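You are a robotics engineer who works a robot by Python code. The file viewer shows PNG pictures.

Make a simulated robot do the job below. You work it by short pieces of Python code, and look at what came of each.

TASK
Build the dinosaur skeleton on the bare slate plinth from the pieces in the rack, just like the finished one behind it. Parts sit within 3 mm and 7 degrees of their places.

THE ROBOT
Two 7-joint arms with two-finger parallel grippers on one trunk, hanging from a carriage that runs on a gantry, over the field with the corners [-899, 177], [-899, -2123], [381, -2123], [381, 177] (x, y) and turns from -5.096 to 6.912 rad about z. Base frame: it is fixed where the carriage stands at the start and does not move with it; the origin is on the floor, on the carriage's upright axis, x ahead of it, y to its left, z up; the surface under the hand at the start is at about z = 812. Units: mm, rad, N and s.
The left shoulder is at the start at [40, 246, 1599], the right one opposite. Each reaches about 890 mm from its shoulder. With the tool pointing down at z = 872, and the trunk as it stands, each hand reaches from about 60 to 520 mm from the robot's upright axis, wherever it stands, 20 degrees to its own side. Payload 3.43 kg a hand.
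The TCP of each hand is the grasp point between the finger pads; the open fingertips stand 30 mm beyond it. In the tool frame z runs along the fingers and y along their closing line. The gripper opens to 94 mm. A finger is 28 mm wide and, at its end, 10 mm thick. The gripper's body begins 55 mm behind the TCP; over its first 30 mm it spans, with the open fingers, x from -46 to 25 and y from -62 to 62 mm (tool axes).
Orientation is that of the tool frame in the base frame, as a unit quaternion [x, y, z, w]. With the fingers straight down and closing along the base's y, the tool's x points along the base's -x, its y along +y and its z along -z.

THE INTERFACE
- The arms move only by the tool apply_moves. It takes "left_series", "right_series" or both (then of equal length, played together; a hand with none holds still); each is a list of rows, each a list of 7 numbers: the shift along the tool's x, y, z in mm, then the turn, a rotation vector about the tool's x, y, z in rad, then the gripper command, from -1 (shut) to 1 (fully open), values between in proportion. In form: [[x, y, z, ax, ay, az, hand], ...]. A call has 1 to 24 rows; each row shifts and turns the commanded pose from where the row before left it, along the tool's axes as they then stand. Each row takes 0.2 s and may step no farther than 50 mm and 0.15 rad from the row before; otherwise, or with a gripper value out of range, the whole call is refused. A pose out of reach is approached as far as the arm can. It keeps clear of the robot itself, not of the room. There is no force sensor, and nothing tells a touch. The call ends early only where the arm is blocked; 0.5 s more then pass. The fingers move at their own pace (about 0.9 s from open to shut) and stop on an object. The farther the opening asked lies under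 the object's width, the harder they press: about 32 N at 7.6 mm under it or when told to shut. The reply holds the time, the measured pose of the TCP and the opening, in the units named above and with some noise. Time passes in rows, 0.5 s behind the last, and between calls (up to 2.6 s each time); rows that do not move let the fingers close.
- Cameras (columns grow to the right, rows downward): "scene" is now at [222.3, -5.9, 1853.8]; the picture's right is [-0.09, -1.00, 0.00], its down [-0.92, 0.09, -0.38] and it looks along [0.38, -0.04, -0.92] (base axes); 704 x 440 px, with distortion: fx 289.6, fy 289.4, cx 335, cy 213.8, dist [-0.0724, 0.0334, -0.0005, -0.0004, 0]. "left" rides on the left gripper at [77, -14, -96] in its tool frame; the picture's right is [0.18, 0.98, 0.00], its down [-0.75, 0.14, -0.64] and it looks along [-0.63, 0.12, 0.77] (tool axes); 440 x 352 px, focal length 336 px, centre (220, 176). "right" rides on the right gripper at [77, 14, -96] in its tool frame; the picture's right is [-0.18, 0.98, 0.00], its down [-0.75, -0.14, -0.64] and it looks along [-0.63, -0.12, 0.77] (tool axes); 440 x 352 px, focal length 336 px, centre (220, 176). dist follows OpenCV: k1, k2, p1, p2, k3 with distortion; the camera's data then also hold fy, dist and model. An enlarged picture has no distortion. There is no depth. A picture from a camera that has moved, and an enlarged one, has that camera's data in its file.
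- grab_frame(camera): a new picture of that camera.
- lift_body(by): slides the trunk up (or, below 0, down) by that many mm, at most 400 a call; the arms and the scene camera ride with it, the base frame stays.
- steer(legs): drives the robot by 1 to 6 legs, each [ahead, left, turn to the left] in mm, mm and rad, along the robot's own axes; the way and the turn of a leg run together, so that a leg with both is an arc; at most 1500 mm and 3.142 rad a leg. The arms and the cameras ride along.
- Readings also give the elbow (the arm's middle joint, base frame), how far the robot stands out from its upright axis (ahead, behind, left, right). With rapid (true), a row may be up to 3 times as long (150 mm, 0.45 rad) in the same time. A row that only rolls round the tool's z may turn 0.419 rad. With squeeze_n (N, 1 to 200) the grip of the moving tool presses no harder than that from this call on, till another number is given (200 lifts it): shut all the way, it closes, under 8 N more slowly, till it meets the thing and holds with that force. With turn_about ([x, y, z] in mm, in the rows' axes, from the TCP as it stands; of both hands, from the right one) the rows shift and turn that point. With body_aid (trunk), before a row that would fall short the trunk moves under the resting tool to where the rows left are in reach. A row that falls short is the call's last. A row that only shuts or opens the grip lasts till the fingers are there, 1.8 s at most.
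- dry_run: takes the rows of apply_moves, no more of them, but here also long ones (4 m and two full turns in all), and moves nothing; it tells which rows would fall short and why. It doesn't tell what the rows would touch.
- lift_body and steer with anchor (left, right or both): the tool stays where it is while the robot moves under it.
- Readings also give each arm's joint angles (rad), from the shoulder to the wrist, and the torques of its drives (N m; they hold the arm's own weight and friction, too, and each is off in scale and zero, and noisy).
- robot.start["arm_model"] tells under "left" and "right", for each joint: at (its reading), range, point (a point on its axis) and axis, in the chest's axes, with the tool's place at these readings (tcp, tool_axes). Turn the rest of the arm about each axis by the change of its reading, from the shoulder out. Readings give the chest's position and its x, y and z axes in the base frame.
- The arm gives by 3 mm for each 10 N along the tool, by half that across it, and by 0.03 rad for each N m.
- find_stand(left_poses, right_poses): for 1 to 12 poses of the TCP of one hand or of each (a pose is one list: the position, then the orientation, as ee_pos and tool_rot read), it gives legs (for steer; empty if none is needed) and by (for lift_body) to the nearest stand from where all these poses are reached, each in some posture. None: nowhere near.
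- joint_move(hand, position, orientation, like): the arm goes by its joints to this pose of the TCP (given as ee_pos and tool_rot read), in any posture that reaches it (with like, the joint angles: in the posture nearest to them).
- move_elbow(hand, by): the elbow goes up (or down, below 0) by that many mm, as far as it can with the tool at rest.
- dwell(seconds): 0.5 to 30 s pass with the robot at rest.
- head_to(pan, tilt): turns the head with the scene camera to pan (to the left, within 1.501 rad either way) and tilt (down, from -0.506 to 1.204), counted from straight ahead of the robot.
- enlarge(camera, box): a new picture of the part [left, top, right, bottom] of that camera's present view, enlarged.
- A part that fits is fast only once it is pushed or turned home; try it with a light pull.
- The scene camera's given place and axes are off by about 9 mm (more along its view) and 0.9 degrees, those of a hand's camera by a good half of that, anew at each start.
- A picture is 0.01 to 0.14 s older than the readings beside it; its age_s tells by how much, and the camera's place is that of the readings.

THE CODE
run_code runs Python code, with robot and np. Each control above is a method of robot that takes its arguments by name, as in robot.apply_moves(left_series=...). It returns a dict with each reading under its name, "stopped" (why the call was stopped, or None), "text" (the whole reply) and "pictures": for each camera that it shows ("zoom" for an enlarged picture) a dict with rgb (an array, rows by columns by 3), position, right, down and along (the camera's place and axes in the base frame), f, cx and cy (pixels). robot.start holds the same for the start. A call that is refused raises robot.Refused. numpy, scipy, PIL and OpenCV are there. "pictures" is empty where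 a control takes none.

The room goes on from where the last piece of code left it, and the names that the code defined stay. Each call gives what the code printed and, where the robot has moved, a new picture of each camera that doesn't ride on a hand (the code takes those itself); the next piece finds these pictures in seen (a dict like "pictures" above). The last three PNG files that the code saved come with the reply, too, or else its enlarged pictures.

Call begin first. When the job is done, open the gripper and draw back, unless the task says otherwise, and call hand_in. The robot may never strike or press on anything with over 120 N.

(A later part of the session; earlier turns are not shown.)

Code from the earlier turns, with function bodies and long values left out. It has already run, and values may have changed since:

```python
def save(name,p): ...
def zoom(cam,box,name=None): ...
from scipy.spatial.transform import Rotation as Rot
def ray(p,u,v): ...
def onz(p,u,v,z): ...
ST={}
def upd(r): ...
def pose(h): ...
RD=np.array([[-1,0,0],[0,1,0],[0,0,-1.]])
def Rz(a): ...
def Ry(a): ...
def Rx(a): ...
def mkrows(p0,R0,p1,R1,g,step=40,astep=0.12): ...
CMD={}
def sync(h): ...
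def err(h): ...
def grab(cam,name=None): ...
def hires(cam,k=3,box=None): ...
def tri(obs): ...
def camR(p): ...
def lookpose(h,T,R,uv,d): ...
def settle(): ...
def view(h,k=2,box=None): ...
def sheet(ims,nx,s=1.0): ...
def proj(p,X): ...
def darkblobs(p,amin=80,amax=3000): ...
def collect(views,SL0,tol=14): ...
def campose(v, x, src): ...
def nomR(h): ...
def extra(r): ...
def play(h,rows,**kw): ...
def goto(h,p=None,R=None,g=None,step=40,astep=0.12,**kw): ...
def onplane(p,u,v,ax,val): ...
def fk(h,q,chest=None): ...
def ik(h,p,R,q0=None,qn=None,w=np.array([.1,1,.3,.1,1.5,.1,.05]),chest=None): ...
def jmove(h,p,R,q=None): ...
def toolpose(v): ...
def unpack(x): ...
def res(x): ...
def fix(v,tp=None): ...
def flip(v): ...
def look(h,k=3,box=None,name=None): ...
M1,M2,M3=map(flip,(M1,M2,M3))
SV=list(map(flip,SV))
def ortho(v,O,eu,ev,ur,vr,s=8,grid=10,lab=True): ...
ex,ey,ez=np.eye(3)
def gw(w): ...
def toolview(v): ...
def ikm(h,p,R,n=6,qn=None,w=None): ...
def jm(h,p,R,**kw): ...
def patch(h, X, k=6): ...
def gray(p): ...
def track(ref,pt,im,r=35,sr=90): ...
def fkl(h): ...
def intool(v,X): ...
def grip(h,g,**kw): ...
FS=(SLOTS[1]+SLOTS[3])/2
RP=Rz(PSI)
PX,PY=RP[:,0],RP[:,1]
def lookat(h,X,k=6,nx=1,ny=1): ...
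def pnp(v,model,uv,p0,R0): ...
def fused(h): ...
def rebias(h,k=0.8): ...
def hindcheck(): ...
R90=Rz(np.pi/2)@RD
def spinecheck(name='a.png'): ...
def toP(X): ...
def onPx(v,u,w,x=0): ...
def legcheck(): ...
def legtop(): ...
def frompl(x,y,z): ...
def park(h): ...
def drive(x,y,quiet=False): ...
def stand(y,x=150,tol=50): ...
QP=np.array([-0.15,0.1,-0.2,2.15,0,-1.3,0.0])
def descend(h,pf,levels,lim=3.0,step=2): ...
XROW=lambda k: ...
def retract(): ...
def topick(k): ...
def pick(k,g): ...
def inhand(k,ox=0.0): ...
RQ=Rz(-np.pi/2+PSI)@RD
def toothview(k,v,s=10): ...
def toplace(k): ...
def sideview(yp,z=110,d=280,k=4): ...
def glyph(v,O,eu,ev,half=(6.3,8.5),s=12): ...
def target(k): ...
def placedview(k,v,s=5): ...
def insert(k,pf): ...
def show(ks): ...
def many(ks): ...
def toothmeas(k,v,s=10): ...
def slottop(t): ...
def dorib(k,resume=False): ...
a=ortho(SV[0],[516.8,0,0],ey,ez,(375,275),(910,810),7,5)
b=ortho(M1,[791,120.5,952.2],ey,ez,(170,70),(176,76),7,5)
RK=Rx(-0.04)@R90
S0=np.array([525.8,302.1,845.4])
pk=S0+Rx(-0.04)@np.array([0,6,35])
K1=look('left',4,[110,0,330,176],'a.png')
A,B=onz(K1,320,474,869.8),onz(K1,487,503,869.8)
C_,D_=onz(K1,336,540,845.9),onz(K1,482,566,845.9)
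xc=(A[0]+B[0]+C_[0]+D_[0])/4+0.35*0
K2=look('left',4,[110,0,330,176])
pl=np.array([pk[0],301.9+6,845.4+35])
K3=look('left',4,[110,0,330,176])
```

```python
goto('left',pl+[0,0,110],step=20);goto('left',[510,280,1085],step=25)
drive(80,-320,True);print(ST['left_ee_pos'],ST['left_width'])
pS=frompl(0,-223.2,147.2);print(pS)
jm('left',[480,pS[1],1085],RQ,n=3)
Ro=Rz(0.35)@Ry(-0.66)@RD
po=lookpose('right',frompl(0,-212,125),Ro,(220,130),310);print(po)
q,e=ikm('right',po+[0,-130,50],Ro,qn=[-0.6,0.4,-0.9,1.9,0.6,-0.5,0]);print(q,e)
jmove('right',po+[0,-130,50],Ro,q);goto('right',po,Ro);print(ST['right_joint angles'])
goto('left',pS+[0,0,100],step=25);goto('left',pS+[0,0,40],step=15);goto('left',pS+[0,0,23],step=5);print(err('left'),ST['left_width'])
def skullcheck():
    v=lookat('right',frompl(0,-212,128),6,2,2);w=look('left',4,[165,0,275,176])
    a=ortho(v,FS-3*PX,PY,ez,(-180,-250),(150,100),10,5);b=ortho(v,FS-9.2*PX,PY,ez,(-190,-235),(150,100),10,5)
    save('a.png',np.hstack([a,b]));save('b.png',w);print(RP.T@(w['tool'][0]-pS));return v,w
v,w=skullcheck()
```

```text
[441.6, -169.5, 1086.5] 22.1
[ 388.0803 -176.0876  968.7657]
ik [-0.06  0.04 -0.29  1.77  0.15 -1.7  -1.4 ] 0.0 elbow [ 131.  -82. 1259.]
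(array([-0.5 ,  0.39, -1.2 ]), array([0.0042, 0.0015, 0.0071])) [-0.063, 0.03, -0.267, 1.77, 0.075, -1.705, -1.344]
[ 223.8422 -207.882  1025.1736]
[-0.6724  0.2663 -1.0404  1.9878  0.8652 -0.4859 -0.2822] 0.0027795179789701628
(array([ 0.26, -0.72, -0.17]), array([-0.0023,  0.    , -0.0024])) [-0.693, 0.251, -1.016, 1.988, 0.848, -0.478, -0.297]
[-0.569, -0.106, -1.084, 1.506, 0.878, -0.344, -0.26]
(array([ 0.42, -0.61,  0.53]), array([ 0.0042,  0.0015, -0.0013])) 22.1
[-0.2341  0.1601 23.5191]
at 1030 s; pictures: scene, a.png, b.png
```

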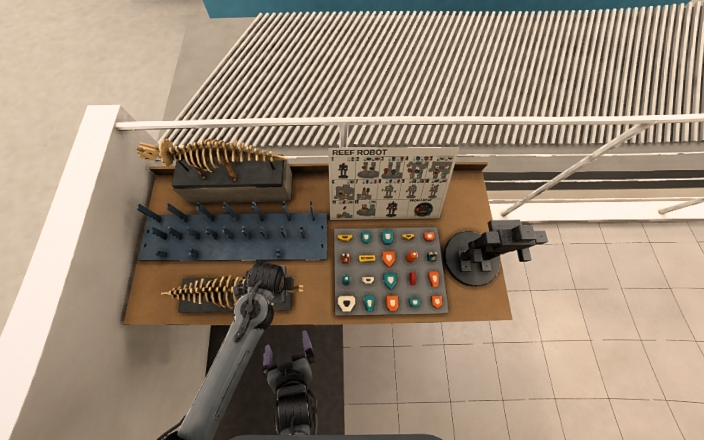

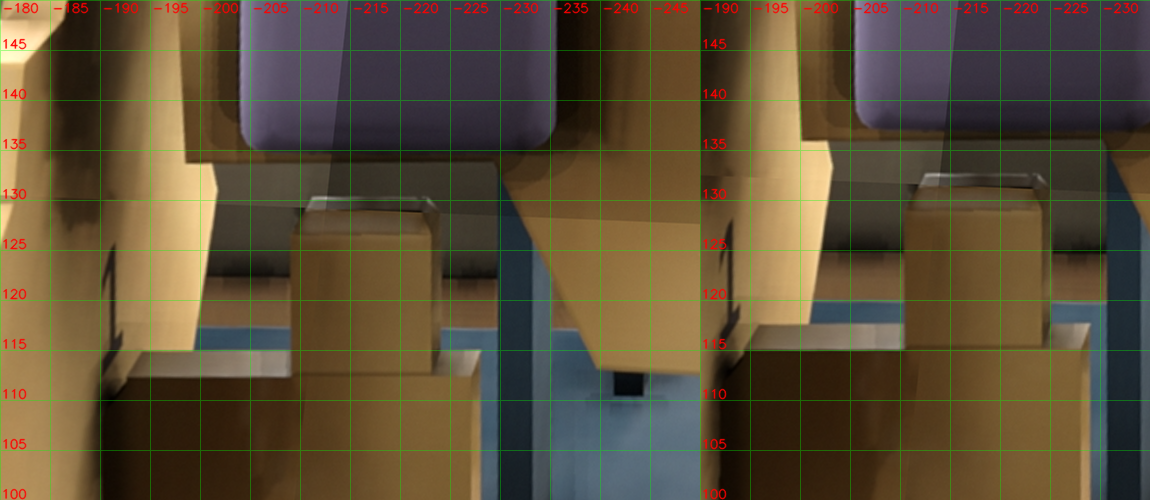

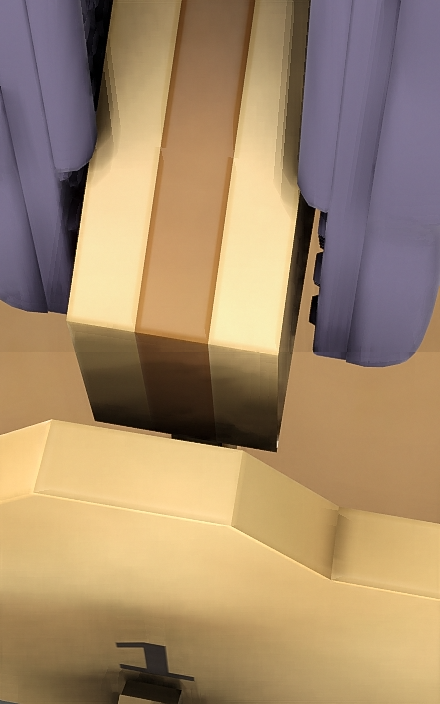

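```python
def mid(v,a,b,z): 
    A,B=toP(onz(v,*a,821.57+z)),toP(onz(v,*b,821.57+z));return ((A+B)/2).round(2),round(A[0]-B[0],2)
print('frill top',mid(w,(35,492),(233,525),161.3),mid(w,(51,419),(242,450),161.3))
print('skull back bottom',mid(w,(94,419),(277,451),135.8),'top',mid(w,(68,321),(278,354),159.8))
print('tooth',mid(w,(123,681),(182,691),112.3))
```

```text
frill top (array([  -0.04, -184.41,  161.3 ]), np.float64(15.63)) (array([   0.22, -190.33,  161.3 ]), np.float64(15.62))
skull back bottom (array([  -0.37, -200.92,  135.8 ]), np.float64(18.58)) top (array([  -0.03, -199.64,  159.8 ]), np.float64(18.26))
tooth (array([   0.13, -183.11,  112.3 ]), np.float64(6.28))
at 1030 s; pictures: none, as the robot has not moved
```

```python
pS2=pS+0.3*PX-0.1*PY
ok=descend('left',pS2,(19,17,15,13,11,8),lim=2.5,step=1)
v,w=skullcheck();print(ST['left_width'])
```

```text
[[19.0, -0.1, -0.4, 0.2], [17.0, 1.2, -0.1, 0.5], [15.0, -0.4, -0.4, 0.1], [13.0, 0.3, -0.2, 0.4], [11.0, -0.3, -0.1, 0.6], [8.0, 0.2, -0.7, -0.3]]
[ 0.4223 -0.2743  7.9402]
21.9
at 1037 s; pictures: scene, a.png, b.png
```

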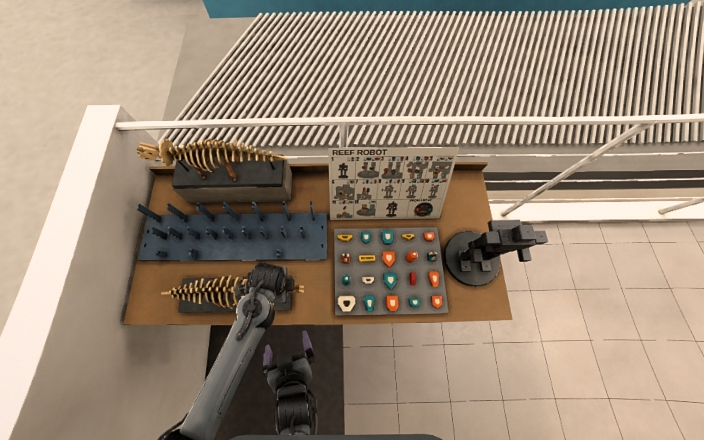

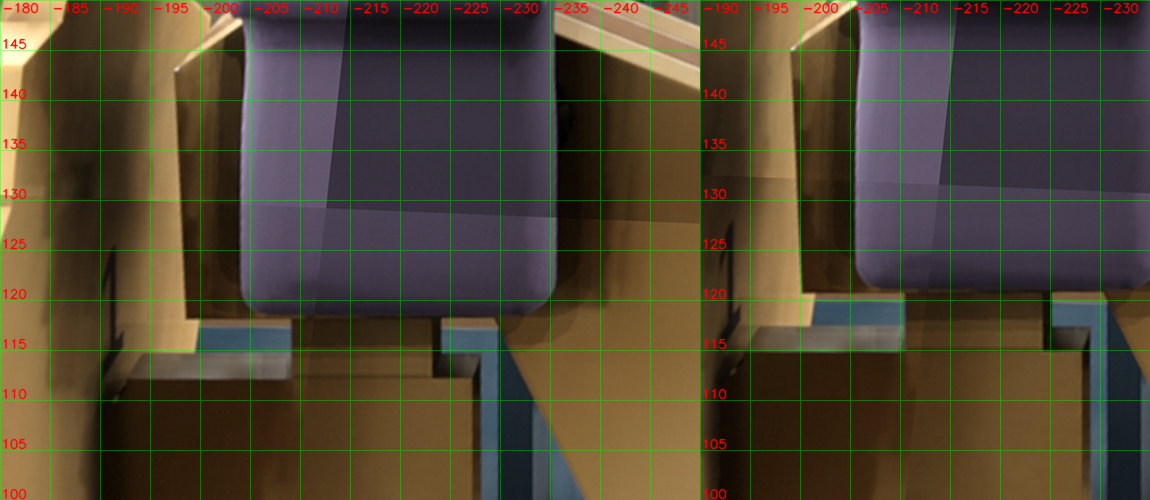

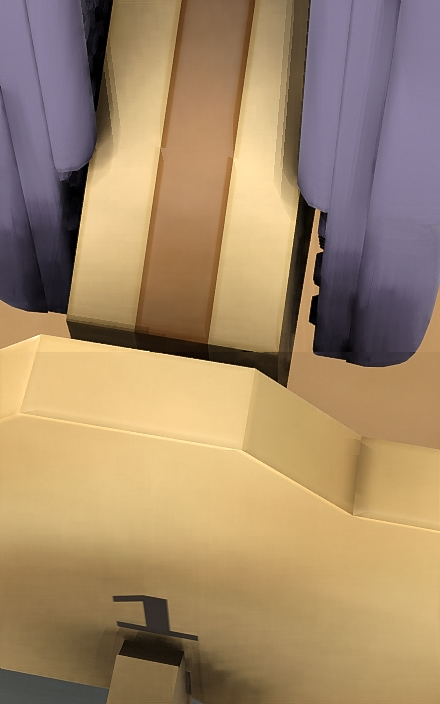

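```python
ok=descend('left',pS2,(5,2.5,0.5,-0.7),lim=2.5,step=1)
v,w=skullcheck();a1=ortho(v,FS-9.2*PX,PY,ez,(-185,-245),(150,100),9,5)
if ok:
    grip('left',gw(44));goto('left',pS2+[0,0,15],step=4);goto('left',pS2+[0,0,110],step=20)
    v=lookat('right',frompl(0,-225,128),4,2,2);a2=ortho(v,FS-9.2*PX,PY,ez,(-170,-295),(175,75),7,5)
    save('a.png',a1);save('b.png',a2)
```

```text
[[5.0, 0.0, 0.3, 0.4], [2.5, -0.5, 0.8, -0.5], [0.5, 1.0, 0.6, -1.4], [-0.7, 0.6, 0.5, -0.6]]
[0.8528 0.9271 0.2829]
at 1044 s; pictures: scene, a.png, b.png
```

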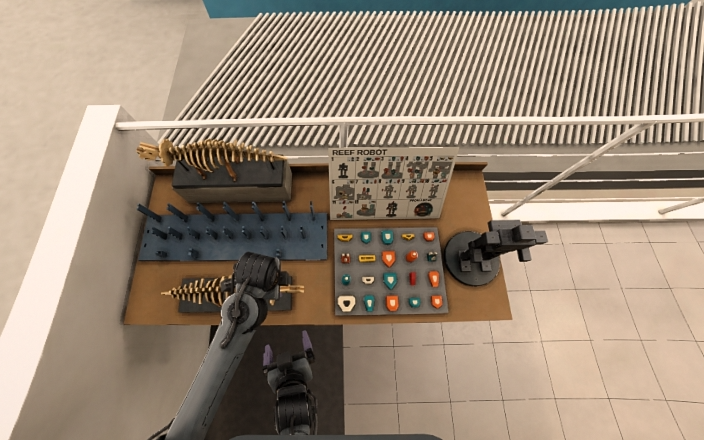

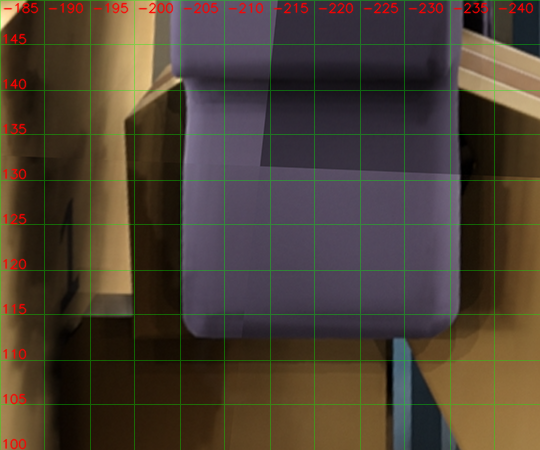

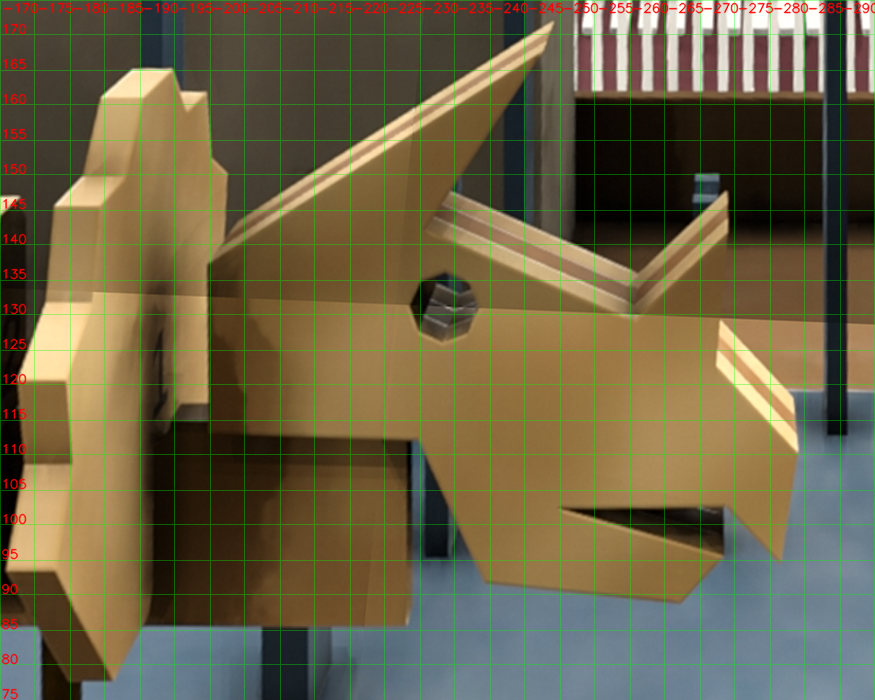

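```python
goto('left',[440,-120,1095],step=25);jm('left',[470,-110,1095],RD,n=3);grip('left',1)
goto('right',po+[0,-170,60],Ro);goto('right',[400,-500,1150],Ry(-0.45)@RD);p,R,_=fk('right',QP);jmove('right',p,R,QP)
drive(-130,-260,True)
FV={}
for i,yp in enumerate((-185,-90,0,95)):
    p_,R=sideview(yp,112,310)
    if abs(p_[1]-190-ST['chest position'][1])>120:
        goto('left',CMD['left'][0]+[0,0,70]);drive(-130,p_[1]-150,True)
    if i==0 or CMD['left'][0][2]>p_[2]+30: jm('left',p_+[0,0,90],R,n=3)
    goto('left',p_,R);FV[yp]=look('left',4,[55,0,385,264])
save('a.png',np.vstack([np.hstack([ortho(FV[-90],FS-3*PX,PY,ez,(-25,-155),(178,50),6,5),ortho(FV[-185],FS-3*PX,PY,ez,(-120,-250),(178,50),6,5)])]))
save('b.png',np.vstack([np.hstack([ortho(FV[95],FS-3*PX,PY,ez,(160,30),(178,50),6,5),ortho(FV[0],FS-3*PX,PY,ez,(65,-65),(178,50),6,5)])]))
```

```text
ik [-0.12  0.05 -0.14  1.86  0.21 -1.73 -0.06] 0.0 elbow [ 112.  -72. 1259.]
(array([-0.4, -0.2,  0.5]), array([0.002, 0.002, 0.002])) [-0.117, 0.059, -0.147, 1.854, 0.246, -1.737, -0.082]
(array([ 0.14, -0.39,  0.23]), array([ 0.0009,  0.0046, -0.0045])) [-0.148, 0.105, -0.201, 2.15, -0.014, -1.304, 0.023]
ik [-0.44  0.23 -0.62  2.03  0.64 -0.8  -0.07] 0.01 elbow [-207.   46. 1286.]
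(array([-0.37, -1.  , -0.1 ]), array([0.0029, 0.0013, 0.0011])) [-0.445, 0.208, -0.609, 2.028, 0.642, -0.801, -0.103]
ik [-0.52  0.26 -0.49  2.08  0.49 -0.79 -0.  ] 0.01 elbow [-227.  306. 1299.]
(array([ 1.25,  1.37, -0.  ]), array([ 0.0036,  0.0013, -0.0008])) [-0.518, 0.258, -0.496, 2.077, 0.492, -0.794, -0.01]
at 1070 s; pictures: scene, a.png, b.png
```

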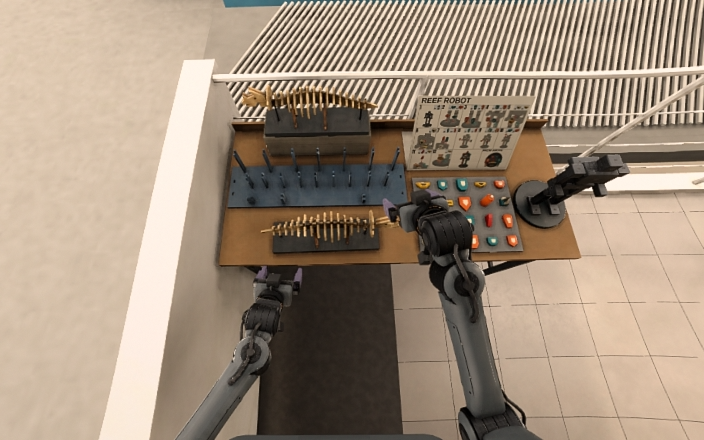

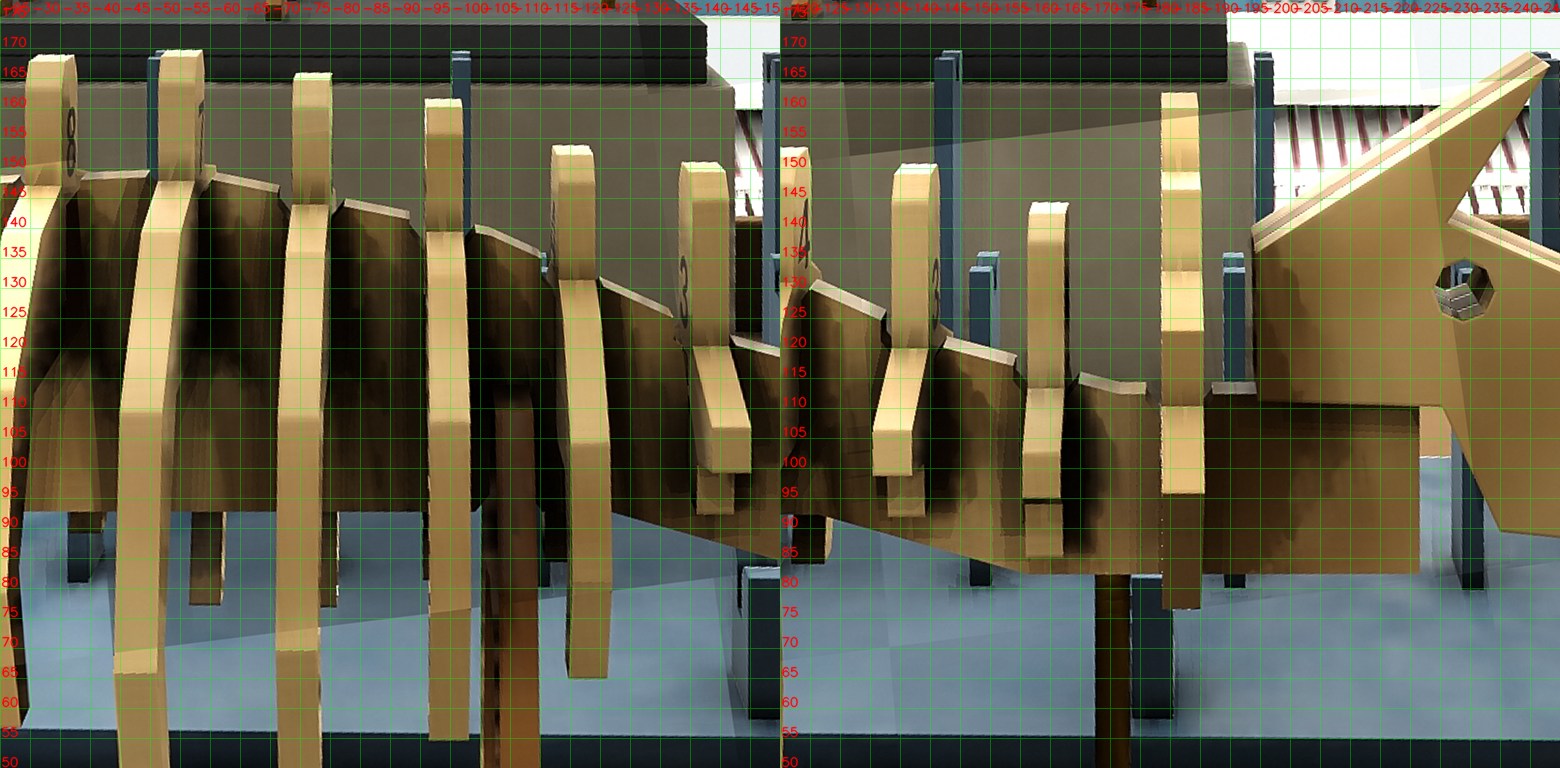

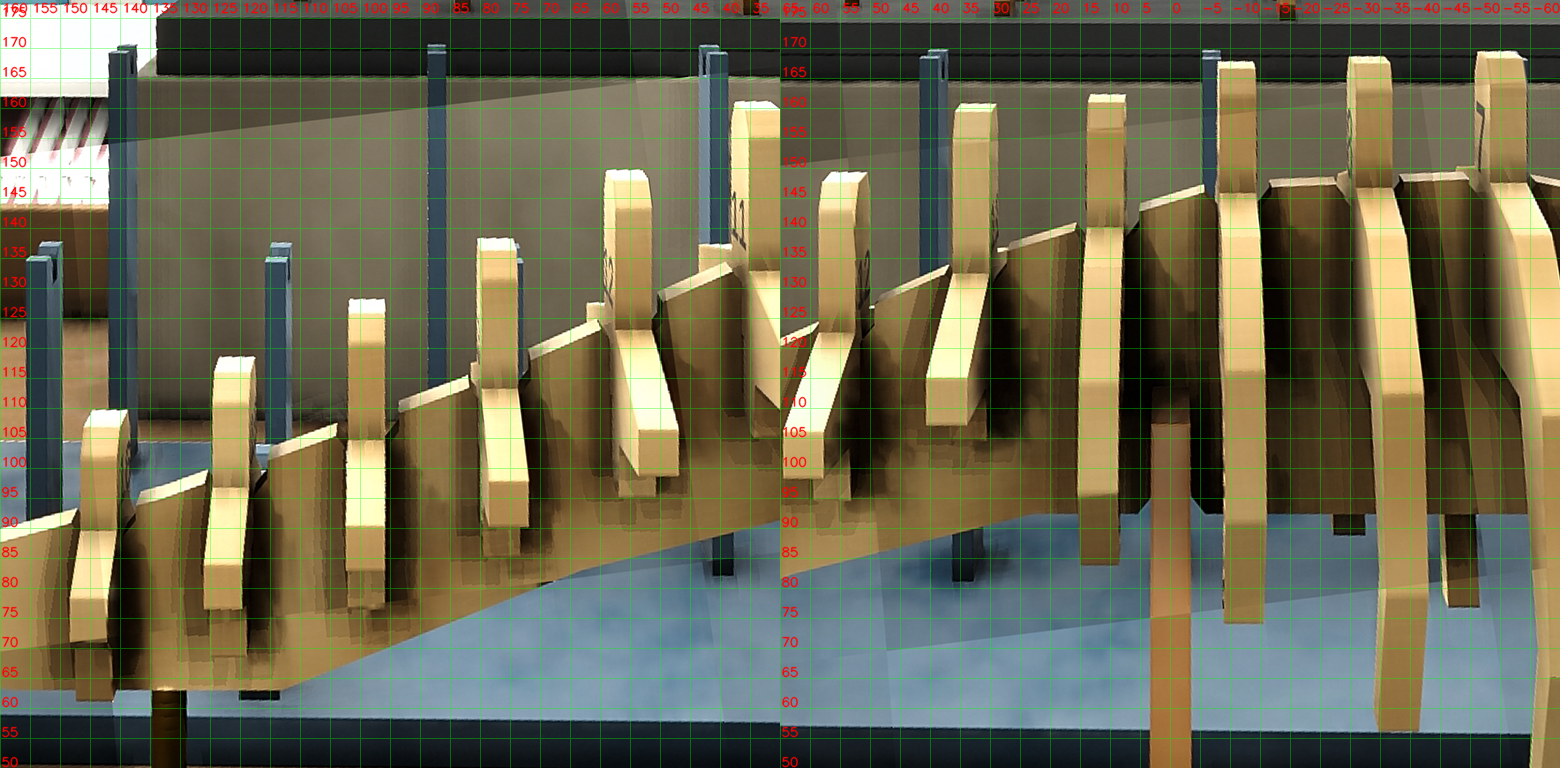

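```python
a=ortho(FV[0],FS-48.3*PX,PY,ez,(20,-20),(25,-10),10,5);b=ortho(FV[-90],FS-36.9*PX,PY,ez,(-90,-130),(25,-10),10,5)
goto('left',CMD['left'][0]+[0,0,130],step=25)
p,R,_=fk('left',QP);jmove('left',p,R,QP)
drive(-350,-20,True);upd(robot.head_to(pan=0.0,tilt=0.95));settle()
s=grab('scene');u=proj({**s,'dist':None},frompl(0,-40,90))[0];print(u,ST['left_width'],ST['right_width'],ST['left_ee_pos'],ST['right_ee_pos'])
z=zoom('scene',[u[0]-80,u[1]-100,u[0]+80,u[1]+35],'b.png');save('a.png',np.hstack([a,b]))
```

```text
(array([-0.72, -0.07,  0.68]), array([-0.0028,  0.0043, -0.0034])) [-0.152, 0.082, -0.187, 2.15, -0.01, -1.306, -0.014]
[325.4852 257.5036] 94.0 94.2 [127.8, 152.9, 1229.2] [125.3, -201.8, 1229.6]
at 1078 s; pictures: scene, b.png, a.png
```

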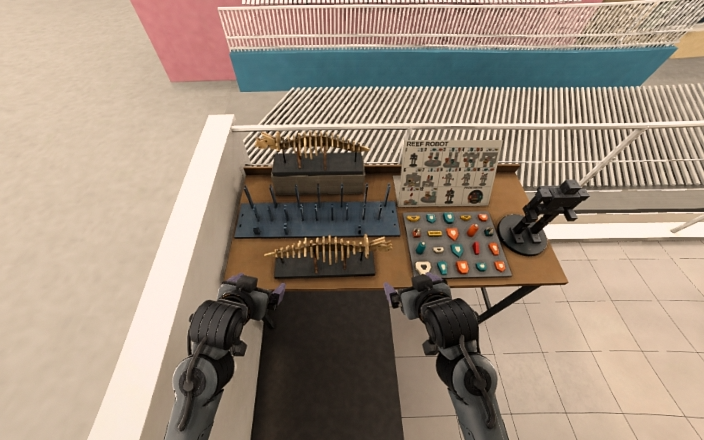

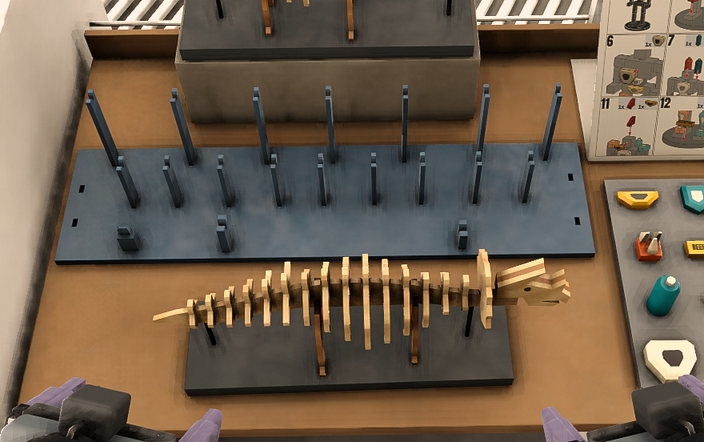

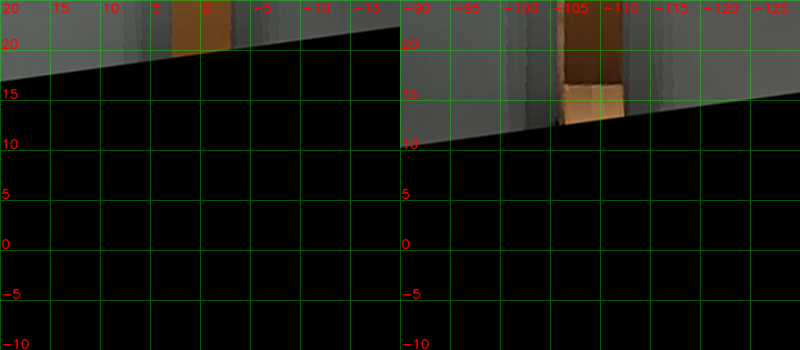

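```python
robot.dwell(seconds=3)
u=proj({**s,'dist':None},frompl(0,-50,60))[0]
z=zoom('scene',[u[0]-66,u[1]-45,u[0]+66,u[1]+35],'a.png')
```

```text
at 1081 s; pictures: scene, a.png
```

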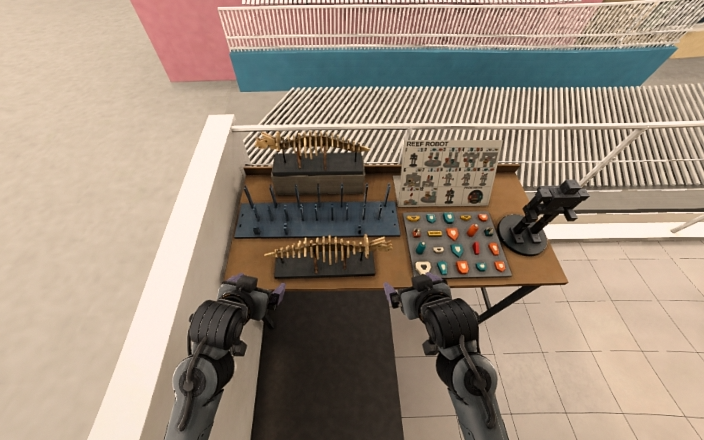

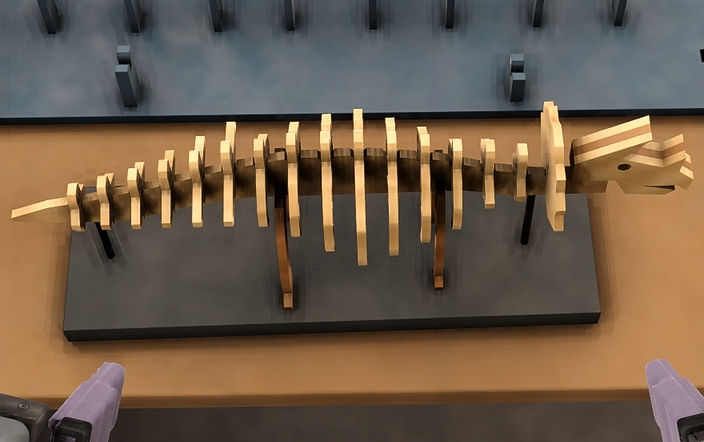

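Request:
hand_in()

```text
Handed in.
```

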